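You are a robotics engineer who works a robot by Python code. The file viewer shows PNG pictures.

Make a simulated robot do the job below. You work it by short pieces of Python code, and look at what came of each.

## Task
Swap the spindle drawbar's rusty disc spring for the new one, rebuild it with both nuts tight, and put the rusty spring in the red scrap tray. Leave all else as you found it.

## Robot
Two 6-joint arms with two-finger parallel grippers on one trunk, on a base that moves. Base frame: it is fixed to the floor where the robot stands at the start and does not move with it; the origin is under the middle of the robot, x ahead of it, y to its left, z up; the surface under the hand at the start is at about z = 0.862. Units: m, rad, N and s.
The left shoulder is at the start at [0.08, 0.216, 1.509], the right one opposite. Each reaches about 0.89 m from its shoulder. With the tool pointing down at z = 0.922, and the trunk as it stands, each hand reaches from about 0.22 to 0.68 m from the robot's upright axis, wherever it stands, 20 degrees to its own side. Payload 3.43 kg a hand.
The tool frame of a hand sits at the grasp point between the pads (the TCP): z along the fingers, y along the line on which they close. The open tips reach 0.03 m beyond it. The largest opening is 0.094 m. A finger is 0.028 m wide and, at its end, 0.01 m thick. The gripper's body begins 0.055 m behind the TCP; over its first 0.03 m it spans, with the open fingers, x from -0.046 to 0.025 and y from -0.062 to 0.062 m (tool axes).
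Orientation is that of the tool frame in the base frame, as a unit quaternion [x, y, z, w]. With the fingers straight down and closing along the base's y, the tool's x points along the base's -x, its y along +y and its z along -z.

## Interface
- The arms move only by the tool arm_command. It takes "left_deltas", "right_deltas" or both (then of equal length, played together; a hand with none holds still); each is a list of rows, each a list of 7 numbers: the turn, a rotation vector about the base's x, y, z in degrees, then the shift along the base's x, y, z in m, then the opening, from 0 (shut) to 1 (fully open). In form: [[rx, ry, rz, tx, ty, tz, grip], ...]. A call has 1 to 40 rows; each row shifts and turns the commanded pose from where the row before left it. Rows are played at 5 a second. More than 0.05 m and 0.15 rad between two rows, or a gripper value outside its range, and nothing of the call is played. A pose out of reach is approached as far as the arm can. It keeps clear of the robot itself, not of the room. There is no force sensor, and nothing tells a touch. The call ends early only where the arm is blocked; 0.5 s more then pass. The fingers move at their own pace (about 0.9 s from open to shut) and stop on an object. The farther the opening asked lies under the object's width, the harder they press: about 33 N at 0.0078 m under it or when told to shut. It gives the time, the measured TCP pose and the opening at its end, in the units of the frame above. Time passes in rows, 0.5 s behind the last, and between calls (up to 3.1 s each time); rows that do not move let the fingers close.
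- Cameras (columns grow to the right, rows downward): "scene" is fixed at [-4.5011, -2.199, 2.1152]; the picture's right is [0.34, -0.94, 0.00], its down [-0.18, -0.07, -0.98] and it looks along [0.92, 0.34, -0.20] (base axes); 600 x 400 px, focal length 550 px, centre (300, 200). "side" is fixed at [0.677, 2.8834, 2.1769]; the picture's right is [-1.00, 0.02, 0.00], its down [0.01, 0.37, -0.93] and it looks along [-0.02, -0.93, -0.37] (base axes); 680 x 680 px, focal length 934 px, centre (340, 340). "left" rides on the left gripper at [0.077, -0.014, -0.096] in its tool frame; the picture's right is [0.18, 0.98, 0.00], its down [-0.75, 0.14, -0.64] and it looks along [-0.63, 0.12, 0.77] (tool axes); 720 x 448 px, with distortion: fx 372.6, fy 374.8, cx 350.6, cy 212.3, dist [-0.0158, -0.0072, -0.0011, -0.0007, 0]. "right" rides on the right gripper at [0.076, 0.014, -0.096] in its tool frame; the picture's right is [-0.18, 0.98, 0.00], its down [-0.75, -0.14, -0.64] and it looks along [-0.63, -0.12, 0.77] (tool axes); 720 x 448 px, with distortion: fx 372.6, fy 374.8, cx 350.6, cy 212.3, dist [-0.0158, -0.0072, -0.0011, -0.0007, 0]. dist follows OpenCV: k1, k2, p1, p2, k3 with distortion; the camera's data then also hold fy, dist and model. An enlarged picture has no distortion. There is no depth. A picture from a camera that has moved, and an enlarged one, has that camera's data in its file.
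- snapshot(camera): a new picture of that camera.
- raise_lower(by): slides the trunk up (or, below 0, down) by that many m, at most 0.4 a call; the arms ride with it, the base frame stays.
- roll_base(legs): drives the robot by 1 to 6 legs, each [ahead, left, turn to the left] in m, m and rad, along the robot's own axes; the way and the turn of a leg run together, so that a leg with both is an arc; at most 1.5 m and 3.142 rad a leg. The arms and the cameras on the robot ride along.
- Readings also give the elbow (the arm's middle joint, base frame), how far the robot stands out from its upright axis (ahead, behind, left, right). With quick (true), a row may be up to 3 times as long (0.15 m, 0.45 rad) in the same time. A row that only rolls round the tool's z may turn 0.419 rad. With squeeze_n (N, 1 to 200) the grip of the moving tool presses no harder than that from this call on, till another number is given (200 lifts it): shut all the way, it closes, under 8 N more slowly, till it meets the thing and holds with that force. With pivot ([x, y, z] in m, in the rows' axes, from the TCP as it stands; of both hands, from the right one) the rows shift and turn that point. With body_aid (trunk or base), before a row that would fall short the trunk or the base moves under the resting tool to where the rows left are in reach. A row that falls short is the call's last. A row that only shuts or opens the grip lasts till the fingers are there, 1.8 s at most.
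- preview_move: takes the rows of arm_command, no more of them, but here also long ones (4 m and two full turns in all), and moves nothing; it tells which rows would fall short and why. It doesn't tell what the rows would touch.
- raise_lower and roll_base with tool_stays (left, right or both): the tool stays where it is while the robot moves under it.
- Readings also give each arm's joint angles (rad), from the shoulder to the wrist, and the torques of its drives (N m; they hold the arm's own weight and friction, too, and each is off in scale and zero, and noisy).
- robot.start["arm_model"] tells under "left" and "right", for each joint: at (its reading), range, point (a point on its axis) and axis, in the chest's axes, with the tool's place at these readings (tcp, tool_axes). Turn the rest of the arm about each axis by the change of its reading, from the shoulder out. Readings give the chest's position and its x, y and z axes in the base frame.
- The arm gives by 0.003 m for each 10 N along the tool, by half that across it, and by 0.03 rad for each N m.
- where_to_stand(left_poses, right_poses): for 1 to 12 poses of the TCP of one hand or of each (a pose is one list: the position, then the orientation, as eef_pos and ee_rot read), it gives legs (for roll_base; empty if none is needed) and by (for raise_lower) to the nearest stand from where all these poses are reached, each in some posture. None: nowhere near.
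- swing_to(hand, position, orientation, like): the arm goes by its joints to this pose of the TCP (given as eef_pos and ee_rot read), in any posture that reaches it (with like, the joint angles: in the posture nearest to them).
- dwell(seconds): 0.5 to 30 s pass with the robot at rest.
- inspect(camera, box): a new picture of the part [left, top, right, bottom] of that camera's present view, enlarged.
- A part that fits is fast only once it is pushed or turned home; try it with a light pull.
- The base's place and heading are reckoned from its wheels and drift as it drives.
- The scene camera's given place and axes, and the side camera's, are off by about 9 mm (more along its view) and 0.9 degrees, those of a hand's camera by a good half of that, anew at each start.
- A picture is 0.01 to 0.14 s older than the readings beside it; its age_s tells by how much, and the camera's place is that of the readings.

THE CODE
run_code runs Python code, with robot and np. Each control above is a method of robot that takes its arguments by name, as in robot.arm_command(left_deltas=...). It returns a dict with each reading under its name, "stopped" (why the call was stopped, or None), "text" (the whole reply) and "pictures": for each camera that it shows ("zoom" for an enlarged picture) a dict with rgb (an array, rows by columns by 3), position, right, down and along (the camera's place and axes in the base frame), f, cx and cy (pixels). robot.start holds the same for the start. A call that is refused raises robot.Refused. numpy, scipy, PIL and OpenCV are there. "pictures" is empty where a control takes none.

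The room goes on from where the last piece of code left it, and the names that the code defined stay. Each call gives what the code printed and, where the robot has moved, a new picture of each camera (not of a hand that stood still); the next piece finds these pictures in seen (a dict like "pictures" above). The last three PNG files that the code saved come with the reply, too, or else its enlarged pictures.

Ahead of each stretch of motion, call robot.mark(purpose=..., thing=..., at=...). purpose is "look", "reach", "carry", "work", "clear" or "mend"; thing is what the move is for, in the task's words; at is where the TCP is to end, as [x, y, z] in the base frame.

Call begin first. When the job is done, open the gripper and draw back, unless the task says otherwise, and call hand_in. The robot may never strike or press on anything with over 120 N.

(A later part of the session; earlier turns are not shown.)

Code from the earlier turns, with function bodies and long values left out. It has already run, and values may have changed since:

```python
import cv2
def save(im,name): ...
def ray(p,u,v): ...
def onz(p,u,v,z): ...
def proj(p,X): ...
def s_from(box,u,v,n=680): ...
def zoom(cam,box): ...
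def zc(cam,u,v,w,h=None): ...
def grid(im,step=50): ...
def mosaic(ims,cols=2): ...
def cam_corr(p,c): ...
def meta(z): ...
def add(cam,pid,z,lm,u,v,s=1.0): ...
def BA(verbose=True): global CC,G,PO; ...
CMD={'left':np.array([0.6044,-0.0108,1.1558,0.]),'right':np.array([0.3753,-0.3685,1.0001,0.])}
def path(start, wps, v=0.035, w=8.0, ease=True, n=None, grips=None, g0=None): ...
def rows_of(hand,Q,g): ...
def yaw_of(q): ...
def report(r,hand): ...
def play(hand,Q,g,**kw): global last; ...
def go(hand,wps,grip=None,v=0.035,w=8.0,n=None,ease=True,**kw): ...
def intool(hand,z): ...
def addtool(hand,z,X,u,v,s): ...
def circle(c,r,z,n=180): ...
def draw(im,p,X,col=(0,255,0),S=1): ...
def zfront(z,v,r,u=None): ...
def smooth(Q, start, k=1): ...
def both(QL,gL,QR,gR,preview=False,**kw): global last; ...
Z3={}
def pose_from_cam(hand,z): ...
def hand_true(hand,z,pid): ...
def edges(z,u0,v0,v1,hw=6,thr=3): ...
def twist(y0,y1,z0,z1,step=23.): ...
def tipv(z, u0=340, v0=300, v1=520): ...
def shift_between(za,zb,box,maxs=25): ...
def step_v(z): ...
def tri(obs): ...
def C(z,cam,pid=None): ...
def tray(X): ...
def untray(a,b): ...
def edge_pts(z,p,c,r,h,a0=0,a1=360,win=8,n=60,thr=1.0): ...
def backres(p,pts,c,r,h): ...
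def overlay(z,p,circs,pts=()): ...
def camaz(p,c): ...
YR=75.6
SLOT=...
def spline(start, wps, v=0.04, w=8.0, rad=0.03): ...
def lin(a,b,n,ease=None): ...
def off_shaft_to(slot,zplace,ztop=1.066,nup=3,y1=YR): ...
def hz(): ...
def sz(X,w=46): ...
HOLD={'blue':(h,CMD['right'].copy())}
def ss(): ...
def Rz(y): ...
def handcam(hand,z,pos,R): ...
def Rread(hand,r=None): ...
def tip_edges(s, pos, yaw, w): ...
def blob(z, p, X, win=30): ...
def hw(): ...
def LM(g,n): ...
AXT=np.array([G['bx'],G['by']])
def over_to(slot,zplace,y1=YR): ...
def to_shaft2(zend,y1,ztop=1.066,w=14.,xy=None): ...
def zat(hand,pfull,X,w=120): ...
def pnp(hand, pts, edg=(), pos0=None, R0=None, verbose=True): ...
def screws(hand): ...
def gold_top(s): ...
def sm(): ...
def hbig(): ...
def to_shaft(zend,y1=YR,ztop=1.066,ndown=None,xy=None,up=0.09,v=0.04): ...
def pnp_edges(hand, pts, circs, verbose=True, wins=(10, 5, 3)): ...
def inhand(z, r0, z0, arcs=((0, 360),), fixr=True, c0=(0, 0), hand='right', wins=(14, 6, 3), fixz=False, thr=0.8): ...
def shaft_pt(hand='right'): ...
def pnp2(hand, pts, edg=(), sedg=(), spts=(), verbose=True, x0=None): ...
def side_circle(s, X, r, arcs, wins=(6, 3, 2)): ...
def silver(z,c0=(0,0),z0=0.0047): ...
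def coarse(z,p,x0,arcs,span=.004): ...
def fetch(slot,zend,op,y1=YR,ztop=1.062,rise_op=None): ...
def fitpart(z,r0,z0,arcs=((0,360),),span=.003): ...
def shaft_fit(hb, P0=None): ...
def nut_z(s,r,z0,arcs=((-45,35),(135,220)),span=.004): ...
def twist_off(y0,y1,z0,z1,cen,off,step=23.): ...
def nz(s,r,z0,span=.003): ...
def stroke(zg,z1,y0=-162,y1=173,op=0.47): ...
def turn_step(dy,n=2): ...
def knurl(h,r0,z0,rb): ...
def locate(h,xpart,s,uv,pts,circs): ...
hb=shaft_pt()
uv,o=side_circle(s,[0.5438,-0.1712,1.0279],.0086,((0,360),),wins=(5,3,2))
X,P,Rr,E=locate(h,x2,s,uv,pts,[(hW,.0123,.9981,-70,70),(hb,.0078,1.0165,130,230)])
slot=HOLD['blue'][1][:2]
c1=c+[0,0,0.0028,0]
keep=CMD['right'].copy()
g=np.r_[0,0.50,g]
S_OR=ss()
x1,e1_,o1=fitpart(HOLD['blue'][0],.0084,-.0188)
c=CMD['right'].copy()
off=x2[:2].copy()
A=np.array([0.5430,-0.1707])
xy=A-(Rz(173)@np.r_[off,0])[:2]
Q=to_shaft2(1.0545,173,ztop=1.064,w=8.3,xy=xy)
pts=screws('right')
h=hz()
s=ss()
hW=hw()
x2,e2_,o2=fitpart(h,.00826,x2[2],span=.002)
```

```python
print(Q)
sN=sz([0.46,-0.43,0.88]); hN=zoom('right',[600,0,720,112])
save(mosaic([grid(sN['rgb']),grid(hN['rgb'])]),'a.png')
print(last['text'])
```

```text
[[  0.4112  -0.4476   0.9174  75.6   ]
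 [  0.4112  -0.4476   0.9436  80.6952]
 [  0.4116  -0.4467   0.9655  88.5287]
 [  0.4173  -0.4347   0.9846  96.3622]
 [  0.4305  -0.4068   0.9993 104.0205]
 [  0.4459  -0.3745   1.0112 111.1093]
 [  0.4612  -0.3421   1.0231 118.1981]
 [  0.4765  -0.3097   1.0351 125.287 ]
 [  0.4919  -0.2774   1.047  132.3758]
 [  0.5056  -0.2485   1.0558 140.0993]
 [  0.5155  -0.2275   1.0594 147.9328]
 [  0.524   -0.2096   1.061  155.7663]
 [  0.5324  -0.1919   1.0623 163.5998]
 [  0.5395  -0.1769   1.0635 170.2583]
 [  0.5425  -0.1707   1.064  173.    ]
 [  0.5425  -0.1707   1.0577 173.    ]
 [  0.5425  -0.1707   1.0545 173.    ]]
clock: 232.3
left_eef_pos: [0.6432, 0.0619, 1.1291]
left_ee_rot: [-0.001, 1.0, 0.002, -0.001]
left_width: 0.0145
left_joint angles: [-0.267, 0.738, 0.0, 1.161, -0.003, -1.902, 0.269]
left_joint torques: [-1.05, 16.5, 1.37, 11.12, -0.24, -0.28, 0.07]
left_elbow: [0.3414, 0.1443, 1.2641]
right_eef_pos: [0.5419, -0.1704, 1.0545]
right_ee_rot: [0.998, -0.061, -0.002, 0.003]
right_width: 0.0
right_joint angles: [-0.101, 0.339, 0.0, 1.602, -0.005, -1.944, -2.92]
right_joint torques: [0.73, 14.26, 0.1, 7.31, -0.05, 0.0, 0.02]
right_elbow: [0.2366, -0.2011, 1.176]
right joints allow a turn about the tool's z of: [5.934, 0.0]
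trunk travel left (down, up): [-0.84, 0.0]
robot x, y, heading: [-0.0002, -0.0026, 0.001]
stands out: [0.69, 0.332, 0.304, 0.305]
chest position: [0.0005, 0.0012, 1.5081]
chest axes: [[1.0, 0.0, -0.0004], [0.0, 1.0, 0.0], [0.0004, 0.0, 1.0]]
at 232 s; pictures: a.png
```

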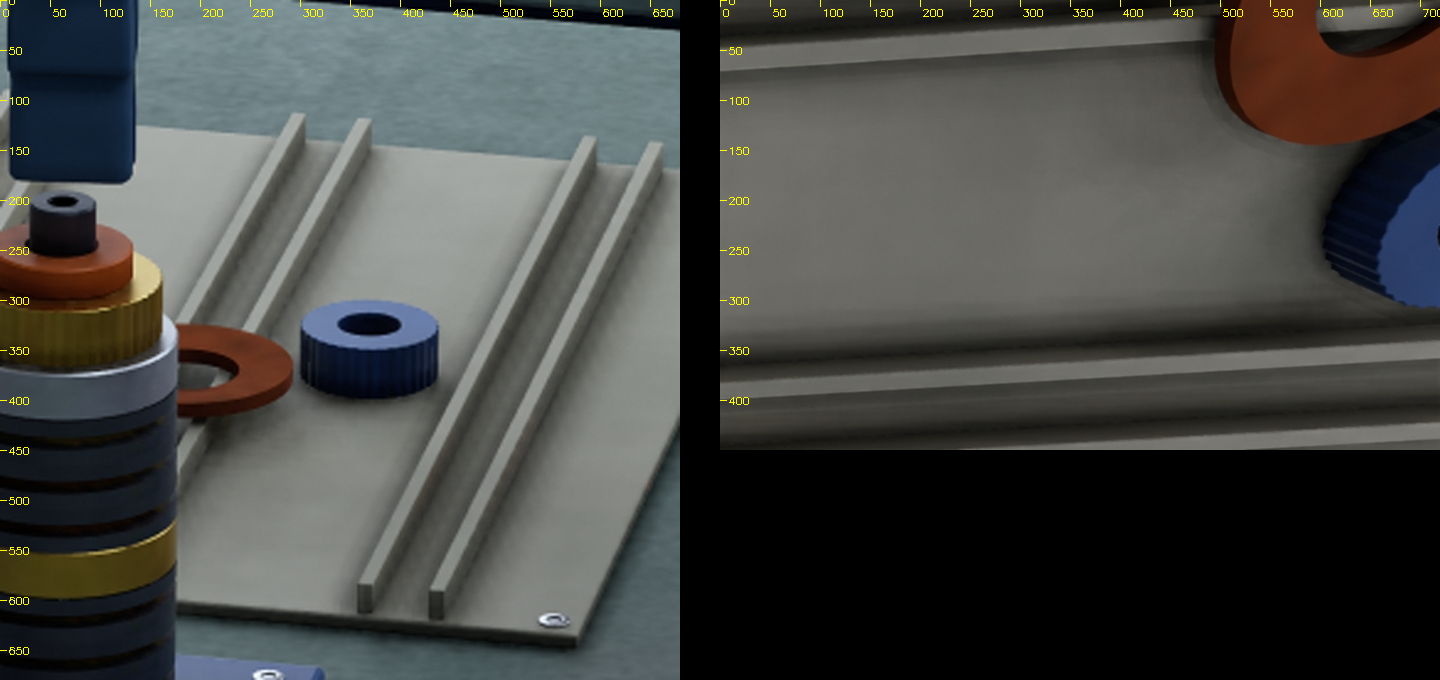

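```python
X=onz(C(sN,'side'),369.5,324.5,0.8792); print('nut',X,tray(X))
p=C(hN,'right'); 
for zt in(0.8785,0.8792,0.880):
    Xn=onz(C(sN,'side'),369.5,324.5,zt); print(zt,Xn,tray(Xn))
im=overlay(hN,p,[(X[:2],.018,.8792),(X[:2],.018,.8652),(SLOT['rusty'],.028,.8783)])
im2=overlay(sN,C(sN,'side'),[(X[:2],.018,.8792),(X[:2],.018,.8652),(SLOT['rusty'],.028,.8783)])
save(mosaic([im,im2]),'a.png')
```

```text
nut [ 0.4516 -0.4428  0.8792] [-0.0419  0.0033  0.8792]
0.8785 [ 0.4515 -0.4446  0.8785] [-0.0416  0.0015  0.8785]
0.8792 [ 0.4516 -0.4428  0.8792] [-0.0419  0.0033  0.8792]
0.88 [ 0.4518 -0.4408  0.88  ] [-0.0423  0.0053  0.88  ]
at 232 s; pictures: a.png
```

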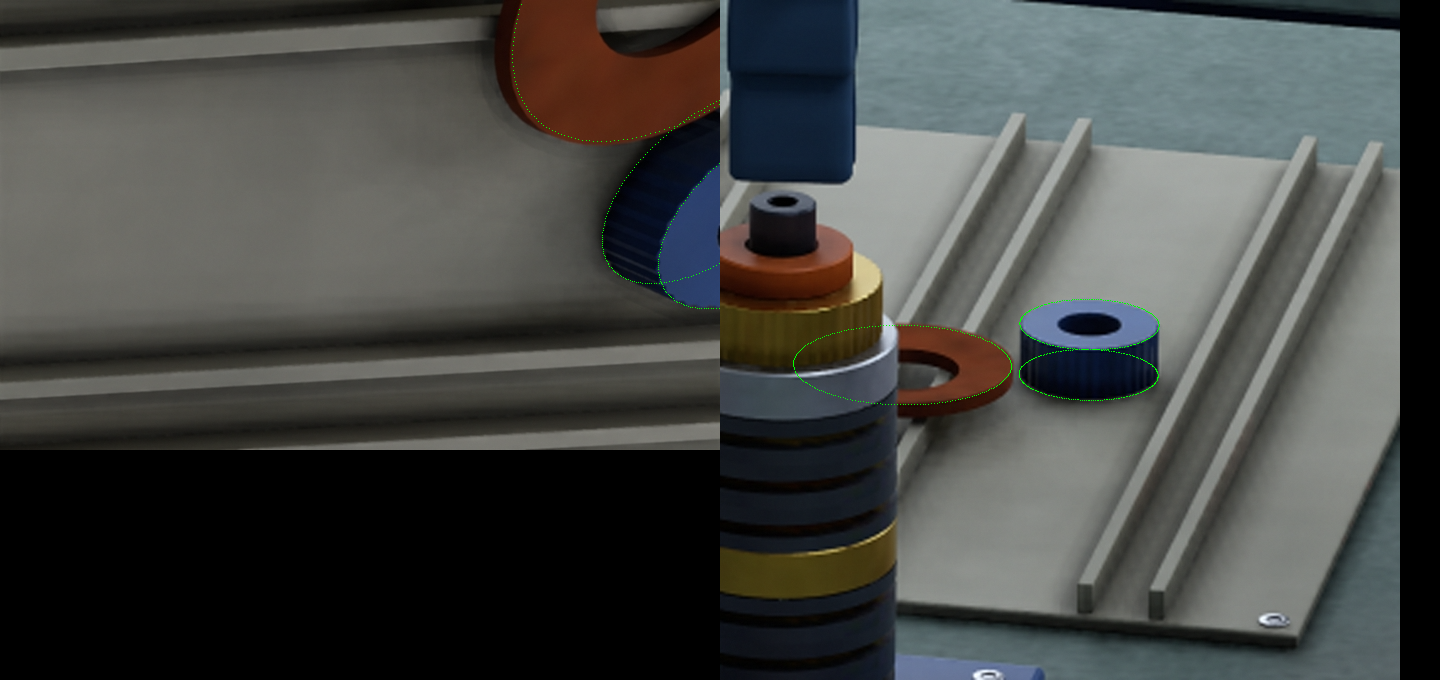

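```python
slot=X[:2].copy(); YN=0.6
robot.mark(purpose='mend',thing='blue lock nut that slipped out',at=[*slot,0.8975])
c=CMD['right'].copy(); d=(slot-c[:2])/np.linalg.norm(slot-c[:2])
Q=spline(c,[[*(c[:2]+0.08*d),1.058,125],[*slot,0.975,22],[*slot,0.917,YN]],rad=[.03,.04],w=8.4)
g=np.interp(np.arange(len(Q)),[0,6,12],[0,0.05,0.52])
print(len(Q),robot.preview_move(right_deltas=rows_of('right',Q,g))['text'])
r=play('right',Q,g)
h=hz(); hb=zoom('right',[292,90,412,165])
x2,e2_,o2=fitpart(h,.00826,-.038,span=.004); print('nut in hand frame',x2,e2_)
save(mosaic([o2,hb['rgb'],HOLD['blue'][0]['rgb'],Z3['top']['rgb']]),'a.png')
```

```text
23 every row is in reach
t=237.3 right cmd=[ 0.4516 -0.4428  0.917   0.6   ] meas-cmd(mm)=[ 1.   2.4 -0.7] dyaw=-0.26 ax=[-0.002 -0.   ] w=0.0492 stop=None
   q [0.541, 0.229, 0.0, 1.326, 0.0, -1.559, -0.546] tau [0.19, 12.4, -0.1, 7.62, -0.11, -0.1, 0.02] base [-0.0002, -0.0026, 0.001] chest [0.0006, 0.0009, 1.5081]
nut in hand frame [ 0.0001 -0.0037 -0.0384  0.0083] 0.02594696921153026
at 237 s; pictures: scene, right, side, a.png
```

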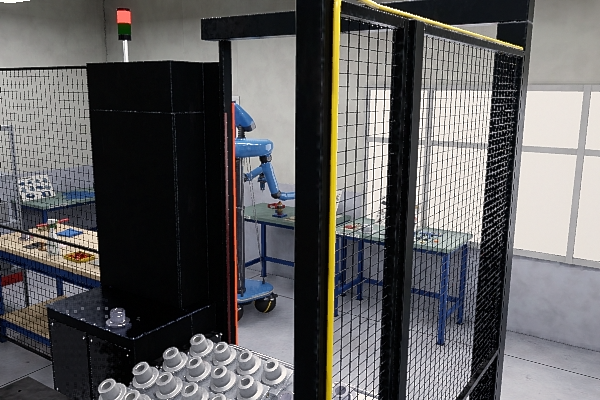

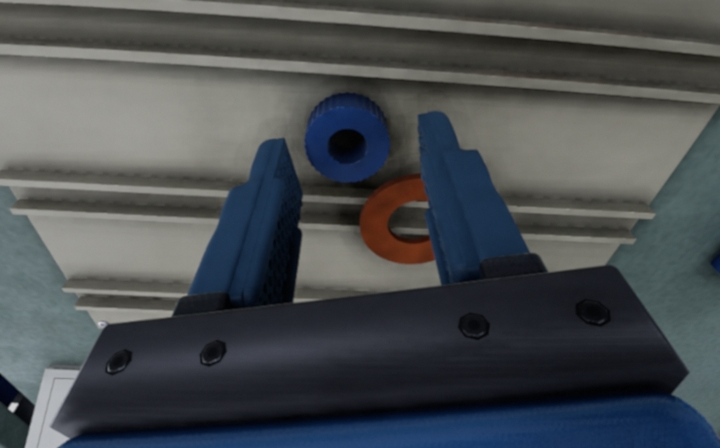

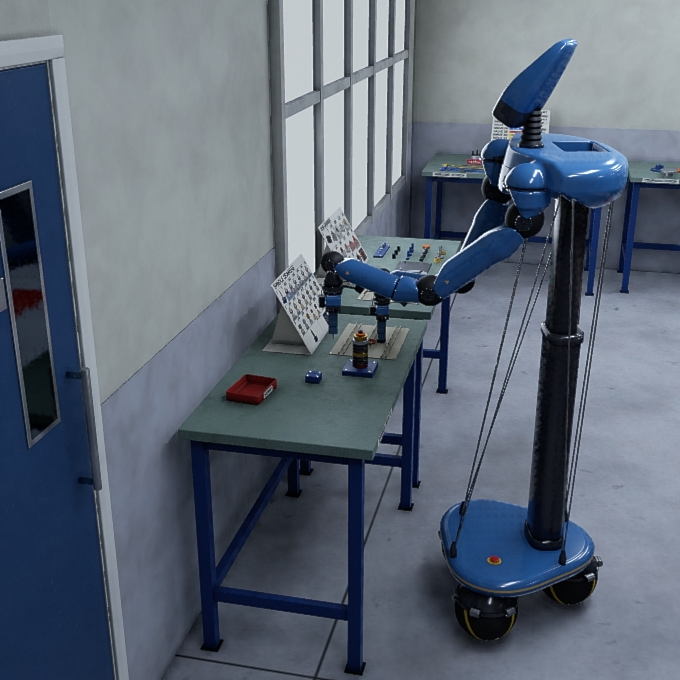

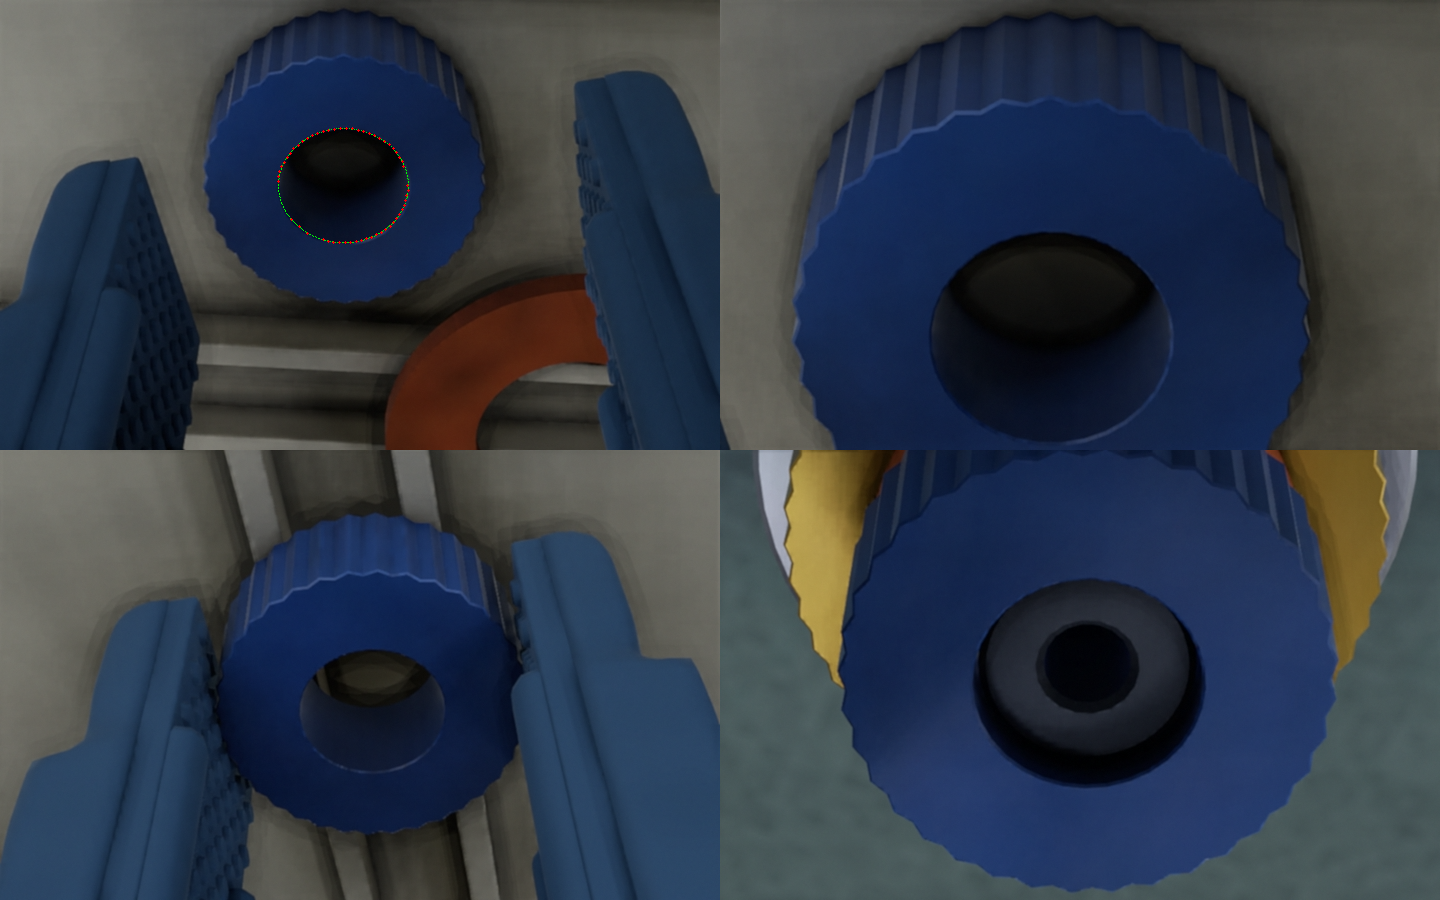

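```python
c=CMD['right'].copy(); c1=c+[0,-0.0032,-0.005,0]; c2=c+[0,-0.0032,-0.0200,0]
r=play('right',np.vstack([c1,lin(c1,c2,2,[2,1])]),0.52)
h=hz(); x2,e2_,o2=fitpart(h,.00826,-.0184); print('before closing',x2,e2_)
c=CMD['right'].copy(); dd=np.r_[0.6*x2[:2],0.8*(x2[2]+.0183)]
if np.abs(dd).max()>0.0006: c[:3]+=dd; r=play('right',[c,c],[0.52,0])
else: r=play('right',[c],0)
h=hz(); x2,e2_,o2=fitpart(h,.00826,-.0184); print('held',x2,e2_)
r=play('right',lin(c,c+[0,0,0.025,0],3,[.6,1,1.2]),0)
h=hz(); x3,e3_,o3=fitpart(h,.00826,-.0184); print('lifted',x3,e3_)
save(mosaic([o2,o3]),'a.png')
```

```text
t=238.1 right cmd=[ 0.4516 -0.446   0.897   0.6   ] meas-cmd(mm)=[1.6 1.7 0.1] dyaw=-0.14 ax=[-0.002  0.004] w=0.0492 stop=None
   q [0.552, 0.25, 0.0, 1.232, 0.002, -1.485, -0.559] tau [0.6, 12.24, -0.08, 7.67, -0.1, -0.05, -0.03] base [-0.0002, -0.0026, 0.001] chest [0.0005, 0.001, 1.5081]
before closing [-0.0009  0.0018 -0.0177  0.0083] 0.0498932063436458
t=239.0 right cmd=[ 0.4511 -0.4449  0.8975  0.6   ] meas-cmd(mm)=[ 1.1  0.7 -0.3] dyaw=-0.37 ax=[-0.002  0.002] w=0.035 stop=None
   q [0.552, 0.244, 0.0, 1.241, 0.0, -1.489, -0.557] tau [0.16, 12.97, 0.06, 7.03, -0.09, 0.11, 0.02] base [-0.0002, -0.0026, 0.001] chest [0.0004, 0.0012, 1.5081]
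held [ 0.0002 -0.0001 -0.0183  0.0083] 0.03050185044502999
t=240.1 right cmd=[ 0.4511 -0.4449  0.9225  0.6   ] meas-cmd(mm)=[ 0.1  1.4 -1.1] dyaw=-0.14 ax=[-0.002  0.002] w=0.0346 stop=None
   q [0.552, 0.23, 0.0, 1.342, 0.0, -1.574, -0.557] tau [0.69, 13.13, 0.02, 7.38, -0.09, 0.03, -0.01] base [-0.0002, -0.0026, 0.001] chest [0.0004, 0.0011, 1.5081]
lifted [ 0.0002 -0.0001 -0.0184  0.0083] 0.018300937281323475
at 240 s; pictures: scene, right, side, a.png
```

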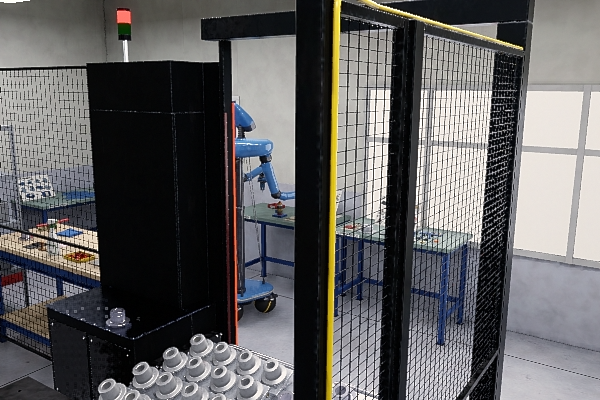

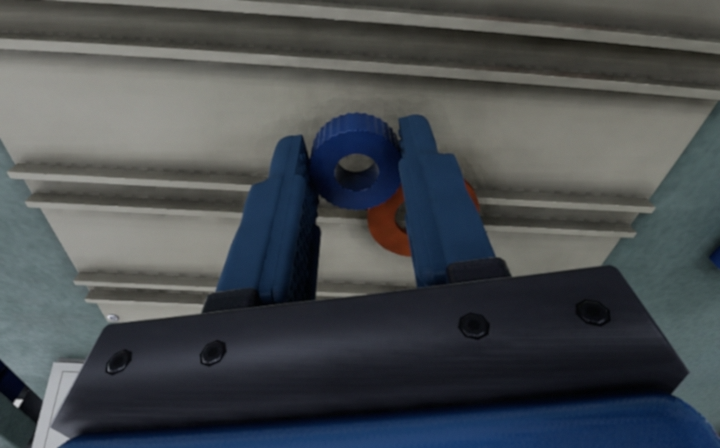

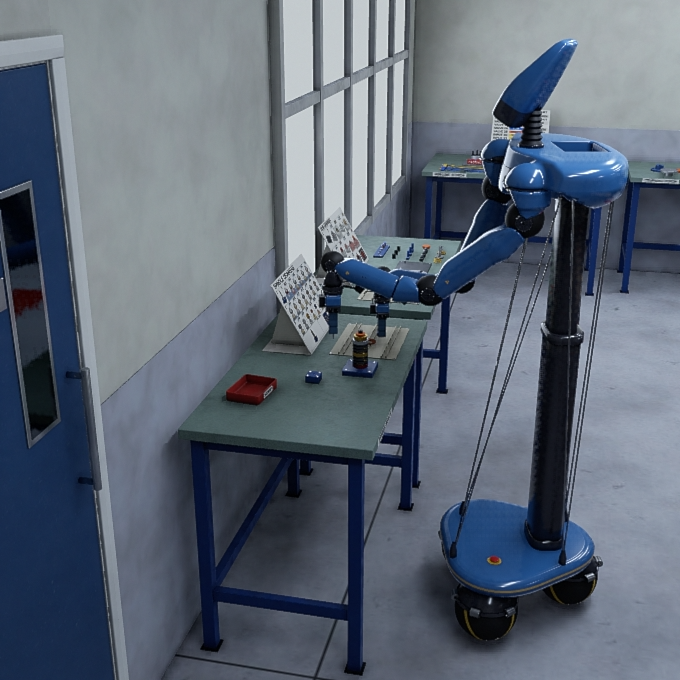

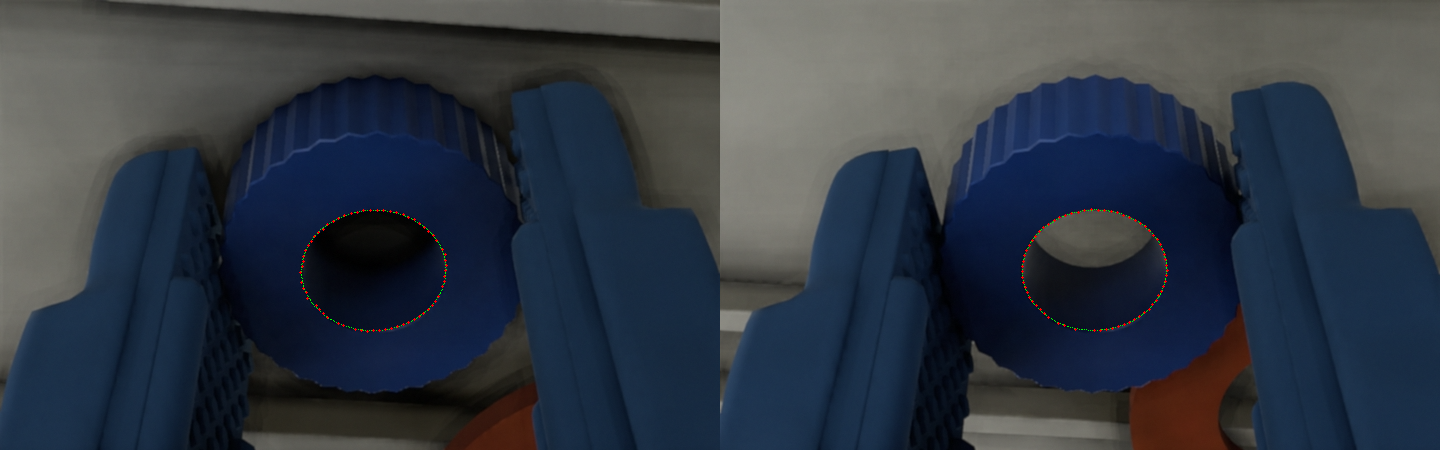

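```python
A=np.array([0.5433,-0.1708]); c=CMD['right'].copy(); d=(c[:2]-A)/np.linalg.norm(c[:2]-A)
Q=spline(c,[[*(c[:2]-0.02*d),0.975,12],[*(A+0.095*d),1.058,55],[*A,1.063,YR]],rad=[.04,.04],v=0.025,w=6)
Q=np.vstack([Q,lin(Q[-1],[*A,1.0535,YR],2,[2,1])])
print(len(Q),robot.preview_move(right_deltas=rows_of('right',Q,0))['text'])
robot.mark(purpose='carry',thing='blue lock nut onto the drawbar',at=[*A,1.044])
r=play('right',Q,0)
pts=screws('right'); h=hz(); s=ss(); hW=hw()
x2,e2_,o2=fitpart(h,.00826,-.0184,span=.002); print('held',x2,e2_)
save(mosaic([grid(z) for z in(o2,hW['rgb'],s['rgb'])]),'a.png')
```

```text
18 every row is in reach
t=244.2 right cmd=[ 0.5433 -0.1708  1.0535 75.6   ] meas-cmd(mm)=[ 0.8  1.4 -0.1] dyaw=-0.30 ax=[0. 0.] w=0.0346 stop=None
   q [-0.099, 0.342, 0.0, 1.595, 0.002, -1.939, -1.213] tau [0.26, 14.8, -0.04, 7.27, -0.19, -0.01, 0.01] base [-0.0002, -0.0026, 0.001] chest [0.0005, 0.0011, 1.5081]
b-+ 1.16; b++ 4.72; held [ 0.0004 -0.0001 -0.0187  0.0083] 0.026179722346249962
at 244 s; pictures: scene, right, side, a.png
```

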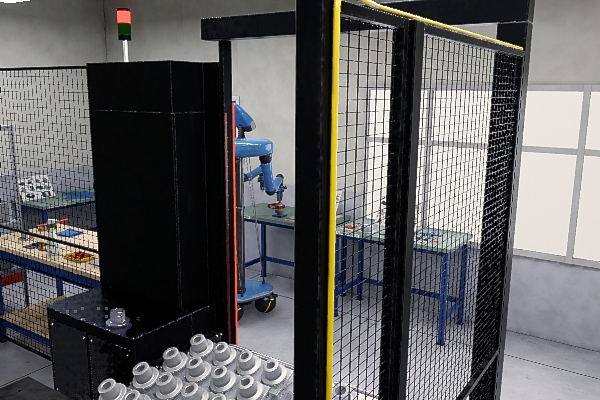

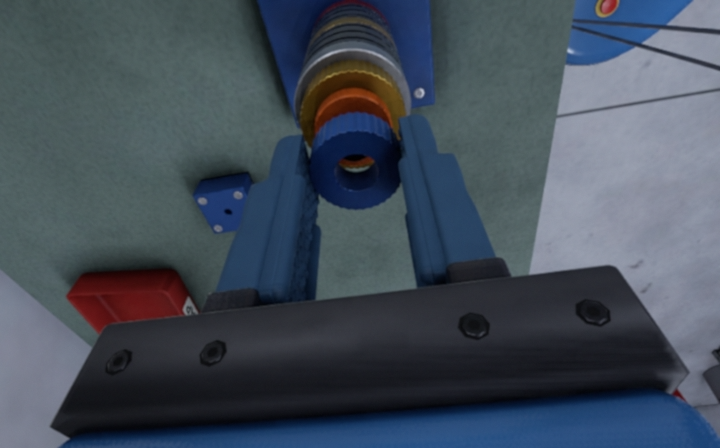

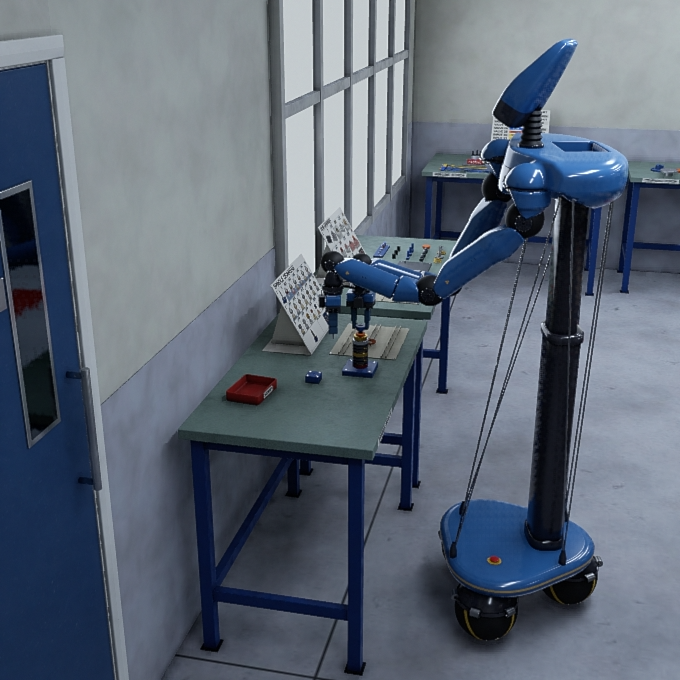

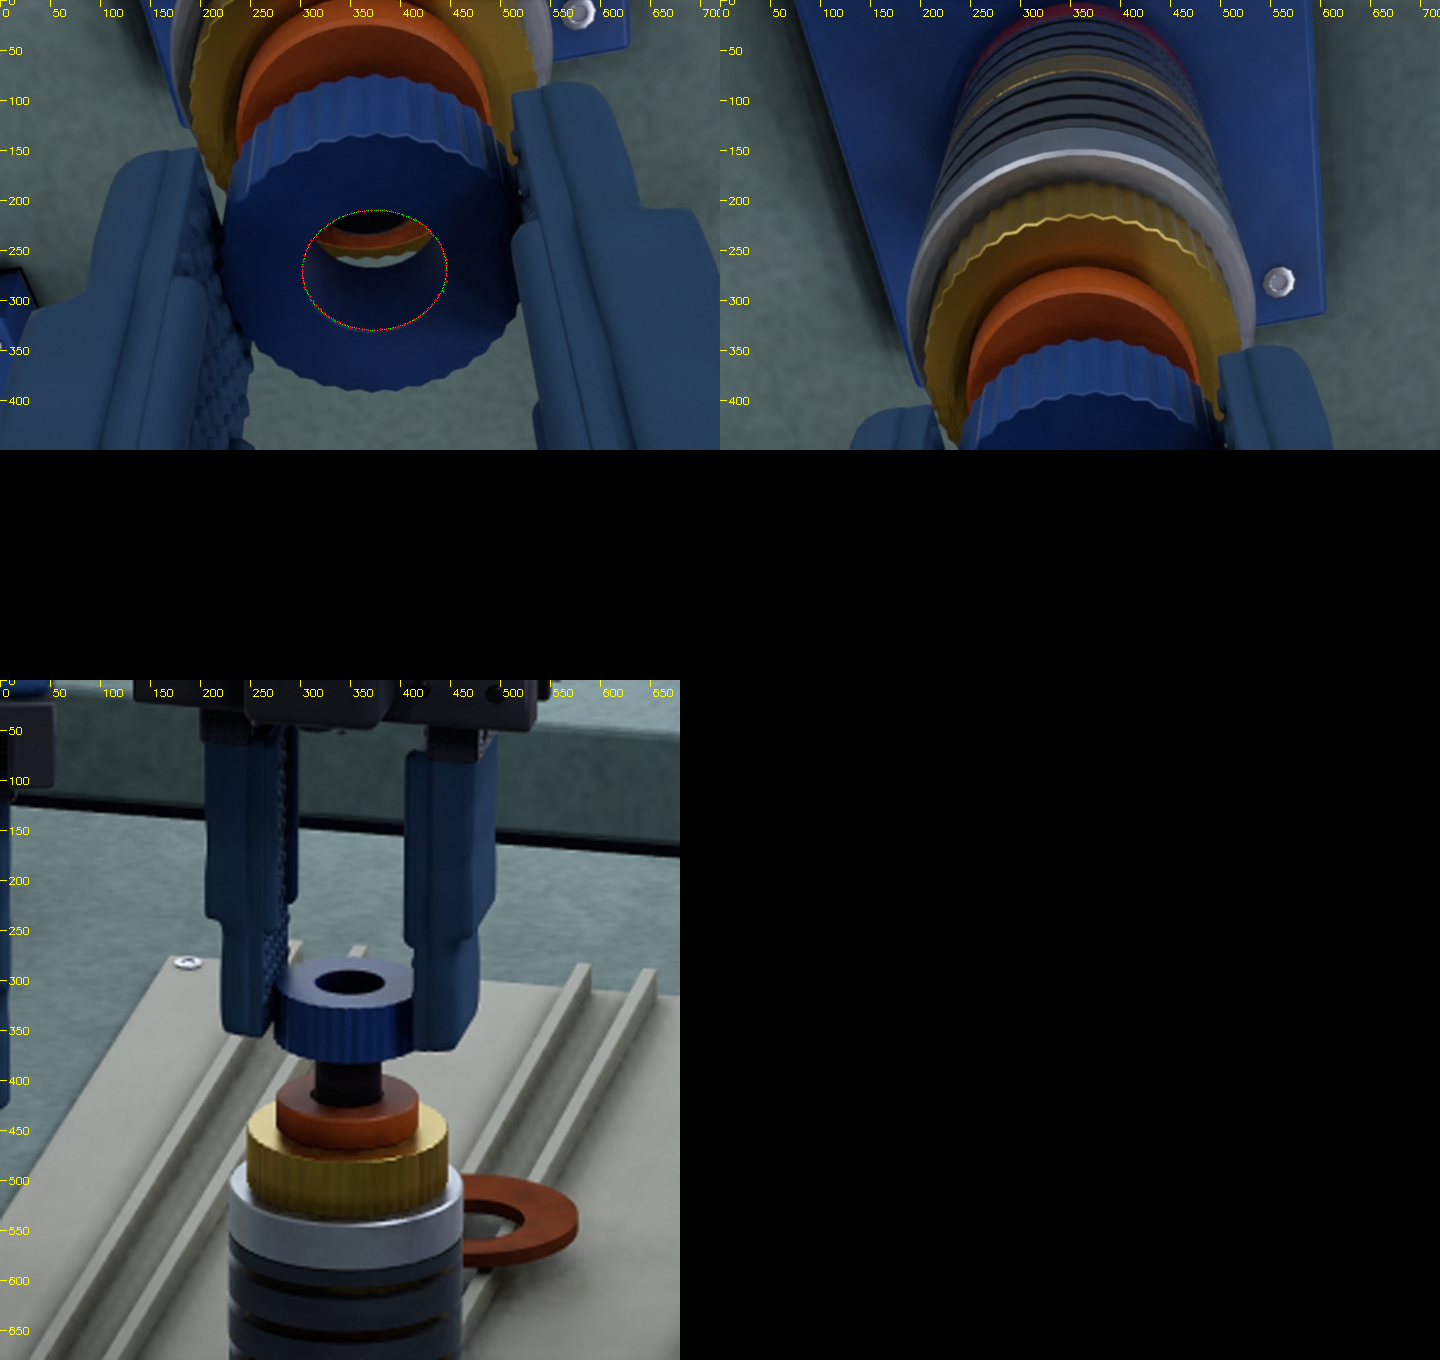

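```python
hb=shaft_pt()
uv,o=side_circle(s,[0.5436,-0.171,1.0348],.0083,((0,360),),wins=(5,3,2)); print(uv)
X,P,Rr,E=locate(h,x2,s,uv,pts,[(hW,.0237,.9981,-60,60),(hb,.0078,1.0165,145,215)])
save(mosaic([cv2.resize(o[250:420,230:470],None,fx=3,fy=3),overlay(hW,handcam('right',hW,P,Rr),[(AXT,.0237,.9981),(AXT,.0163,1.0062)],[E[0][4]]),overlay(hb,handcam('right',hb,P,Rr),[(AXT,.0078,1.0165)],[E[1][4]])]),'a.png')
```

```text
[349.9424 302.5408]
pose [ 0.5429 -0.1709  1.0551] off axis mm [-0.74  0.26] true-cmd [-0.39 -0.1   1.56] sd [0.13 0.14 0.25] tilt [0.0018 0.0007] cost 6.5
part centre [ 0.5435 -0.1697  1.035 ] off axis mm [-0.19  1.49] in hand [ 0.0013 -0.0002 -0.0201] [array([ 0.3, -0.1]), array([-0.2, -0. ])]
at 244 s; pictures: a.png
```

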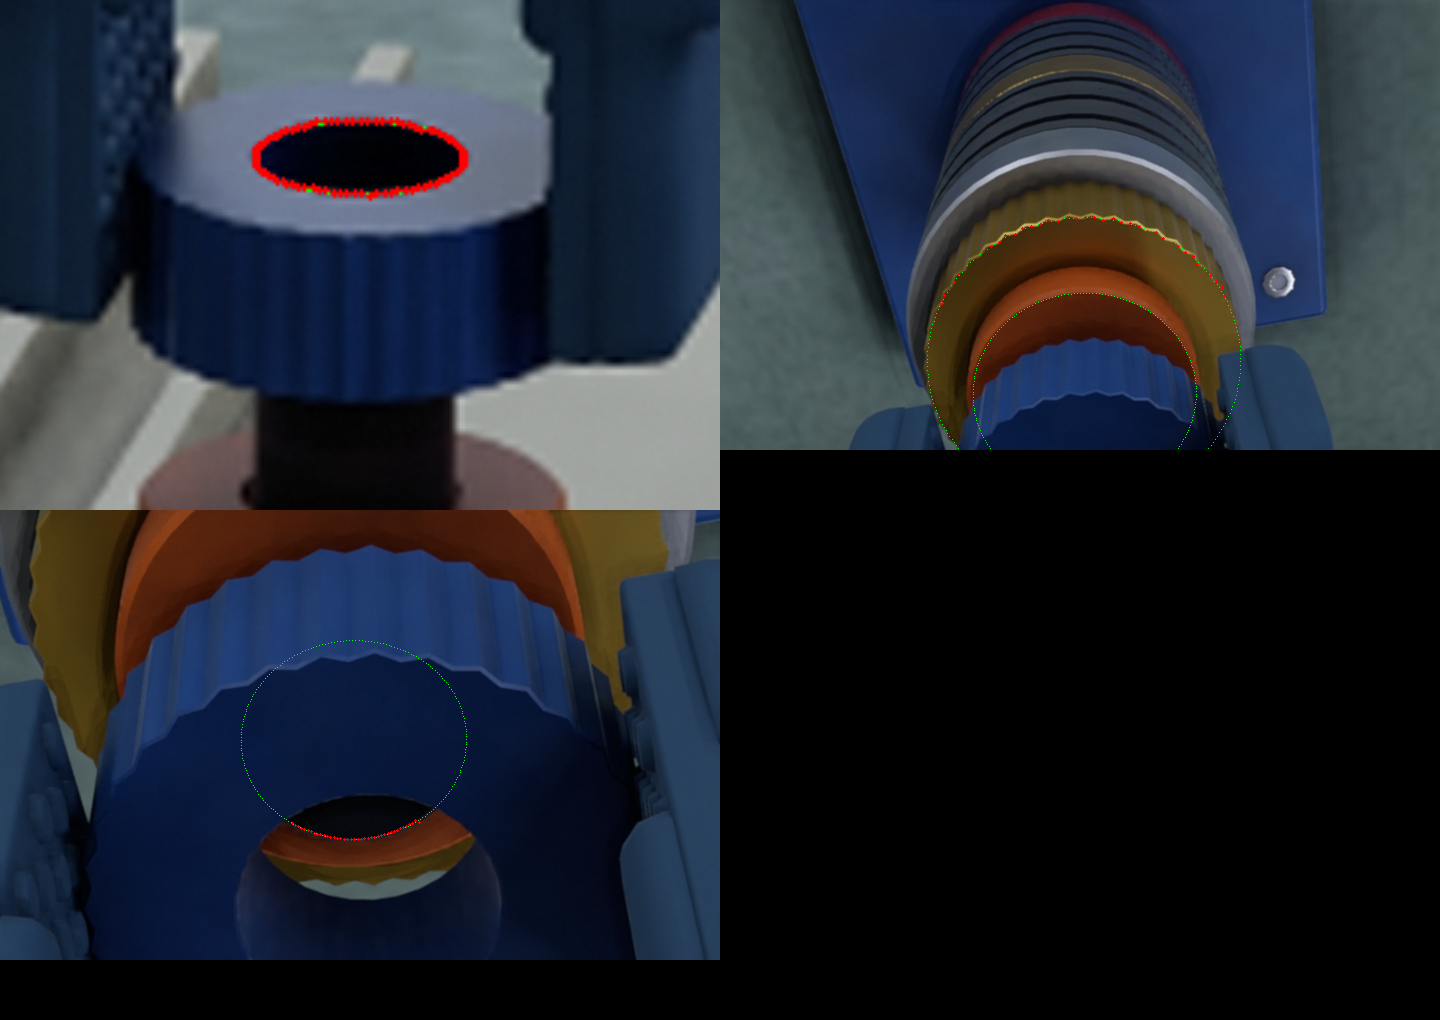

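```python
c=CMD['right'].copy(); c[:3]+=[0.0002,-0.0013,-0.0015]
r=play('right',[c],0)
pts=screws('right'); s=ss(); hW=hw(); hb=shaft_pt()
uv,o=side_circle(s,[0.5436,-0.1712,1.0335],.0083,((0,360),),wins=(6,3,2))
X,P,Rr,E=locate(h,x2,s,uv,pts,[(hW,.0237,.9981,-60,60),(hb,.0078,1.0165,145,215)])
off=X[:2]-AXT
BZ0=nut_z(Z3['s'],.0083,1.0197,arcs=((0,180),),span=.002)[0]; print('seated ref',BZ0)
if np.linalg.norm(off)<0.0009:
    c1=c.copy(); c1[:2]-=0.6*off; c1[2]-=0.001; c2=c1.copy(); c2[2]=c[2]-(X[2]-1.0257)-0.002
    r=play('right',np.vstack([c1,lin(c1,c2,3,[1,1,.7])]),0)
    s=ss(); zz=nut_z(s,.0083,1.027,arcs=((0,360),),span=.005); print('above seat',(zz[0]-BZ0)*1e3,zz)
h=hz(); save(mosaic([h['rgb'],s['rgb']]),'a.png')
```

```text
t=244.8 right cmd=[ 0.5435 -0.1721  1.052  75.6   ] meas-cmd(mm)=[ 0.1  2.  -1.2] dyaw=-0.30 ax=[0. 0.] w=0.0346 stop=None
   q [-0.098, 0.34, 0.0, 1.592, 0.002, -1.934, -1.216] tau [0.81, 15.18, -0.04, 7.29, -0.09, -0.11, -0.09] base [-0.0002, -0.0026, 0.001] chest [0.0006, 0.001, 1.5081]
b-+ 1.15; b++ 4.51; pose [ 0.5429 -0.172   1.0532] off axis mm [-0.71 -0.84] true-cmd [-0.55  0.11  1.24] sd [0.12 0.14 0.25] tilt [0.0017 0.0009] cost 6.39
part centre [ 0.5435 -0.1708  1.0333] off axis mm [-0.2   0.32] in hand [ 0.0012 -0.0002 -0.02  ] [array([ 0.3, -0.1]), array([-0.2, -0. ])]
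seated ref 1.01965
t=246.0 right cmd=[ 0.5436 -0.1723  1.0424 75.6   ] meas-cmd(mm)=[0.9 2.2 2.5] dyaw=-0.30 ax=[0.0016 0.0012] w=0.0346 stop=None
   q [-0.096, 0.335, 0.0, 1.574, 0.002, -1.909, -1.218] tau [0.98, 12.03, -0.07, 5.93, -0.25, -0.53, 0.01] base [-0.0002, -0.0026, 0.001] chest [0.0, 0.0015, 1.5082]
above seat 5.849999999999911 (np.float64(1.0254999999999999), np.float64(-1.0842021724855044e-19), np.float64(15.0))
at 246 s; pictures: scene, right, side, a.png
```

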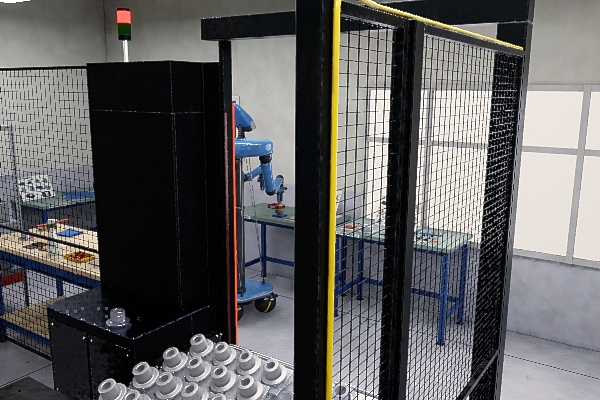

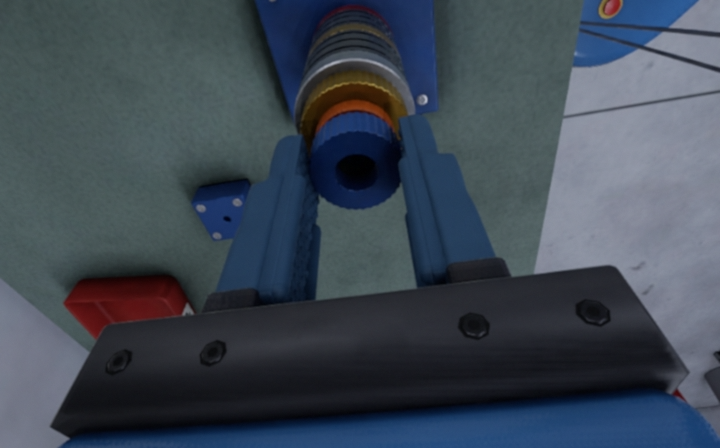

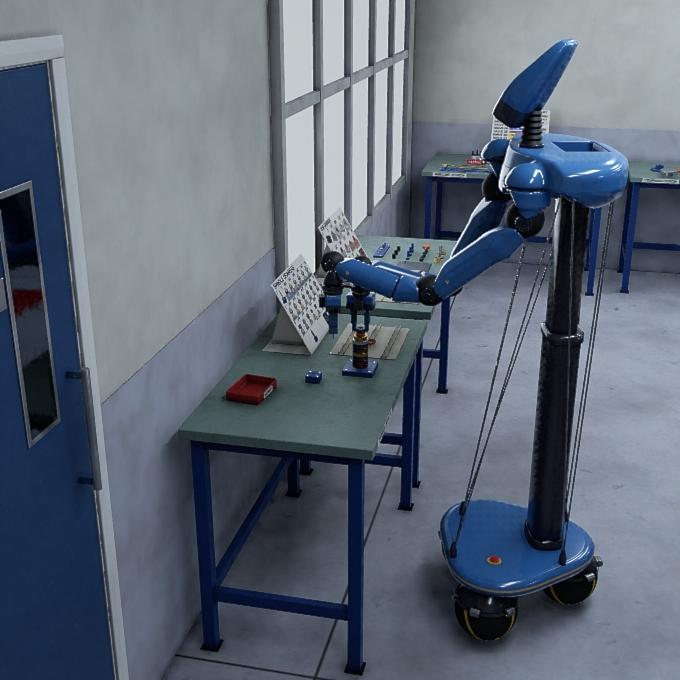

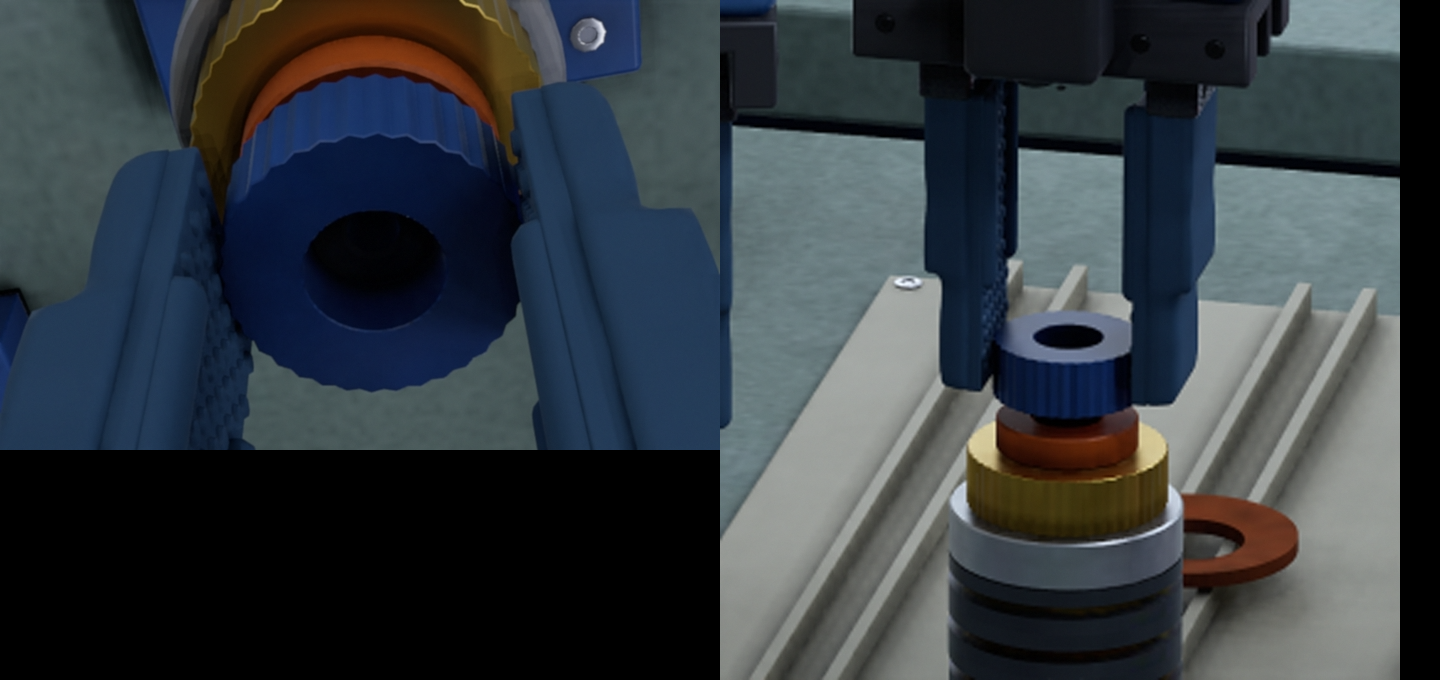

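```python
off=np.array([.0007,-.0001]); c=CMD['right'].copy(); cen=c[:2]+(Rz(c[3])@np.r_[off,0])[:2]; print(cen)
robot.mark(purpose='work',thing='blue lock nut: screw down',at=[*cen,1.038])
r=play('right',twist_off(c[3],-162,c[2],c[2]-0.0007,cen,off),0)
BZl=nut_z(Z3['s'],.0177,1.0197,arcs=((-40,75),),span=.002)[0]; print(BZl)
def bh(s,guess): return nut_z(s,.0177,BZl+guess,arcs=((-20,75),),span=.002)[0]-BZl
s=ss(); hgt=bh(s,.0049); print('above seat',hgt*1e3); turned=237.6
A=np.array([0.5434,-0.1715])
if hgt<0.0053:
    for k in range(3):
        zg=1.0062+hgt+0.0322
        r=stroke(zg,zg-0.0018,y0=173,y1=-162,op=0.47); turned+=335
        s=ss(); h=hz(); h2=bh(s,hgt-.0014); print('turned',turned,'above seat',h2*1e3)
        ok=hgt-h2>0.0009; hgt=h2
        if not ok or r['stopped'] or abs(r['right_joint torques'][6])>0.25: break
h=hz(); save(mosaic([h['rgb'],s['rgb']]),'a.png')
```

```text
[ 0.5439 -0.1716]
t=248.7 right cmd=[   0.5446   -0.1715    1.0417 -162.    ] meas-cmd(mm)=[-0.5  1.5  1.9] dyaw=0.19 ax=[-0.002  -0.0003] w=0.0346 stop=None
   q [-0.098, 0.34, 0.0, 1.562, 0.0, -1.908, 2.922] tau [0.32, 13.78, 0.1, 5.86, 0.11, 0.57, -0.01] base [-0.0003, -0.0026, 0.001] chest [-0.0014, -0.0001, 1.509]
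1.01965
above seat 4.849999999999799
t=257.1 right cmd=[   0.5434   -0.1715    1.0414 -162.    ] meas-cmd(mm)=[1.2 0.2 0.1] dyaw=-0.28 ax=[-0.0036 -0.0026] w=0.0351 stop=None
   q [-0.099, 0.335, 0.0, 1.566, -0.005, -1.904, 2.93] tau [-0.7, 13.7, -0.11, 7.15, 0.52, 0.05, 0.02] base [-0.0002, -0.0026, 0.001] chest [-0.0003, -0.0009, 1.5086]
turned 572.6 above seat 3.349999999999742
t=265.5 right cmd=[   0.5434   -0.1715    1.0399 -162.    ] meas-cmd(mm)=[-0.5  0.5 -1.3] dyaw=-0.17 ax=[-0.0014 -0.0043] w=0.0348 stop=None
   q [-0.099, 0.332, 0.0, 1.566, -0.005, -1.897, 2.929] tau [-0.78, 13.12, 0.05, 7.27, 0.3, 0.11, 0.0] base [-0.0002, -0.0026, 0.001] chest [-0.0004, -0.0009, 1.5086]
turned 907.6 above seat 2.1999999999997577
t=273.7 right cmd=[   0.5434   -0.1715    1.0388 -162.    ] meas-cmd(mm)=[ 0.8  0.5 -1. ] dyaw=-0.28 ax=[-0.0036 -0.0026] w=0.0353 stop=None
   q [-0.098, 0.332, 0.0, 1.559, -0.002, -1.895, 2.93] tau [-0.24, 13.37, -0.06, 7.35, 0.64, 0.13, 0.03] base [-0.0002, -0.0025, 0.001] chest [-0.0001, -0.0009, 1.5086]
turned 1242.6 above seat 0.7999999999996898
at 274 s; pictures: scene, right, side, a.png
```

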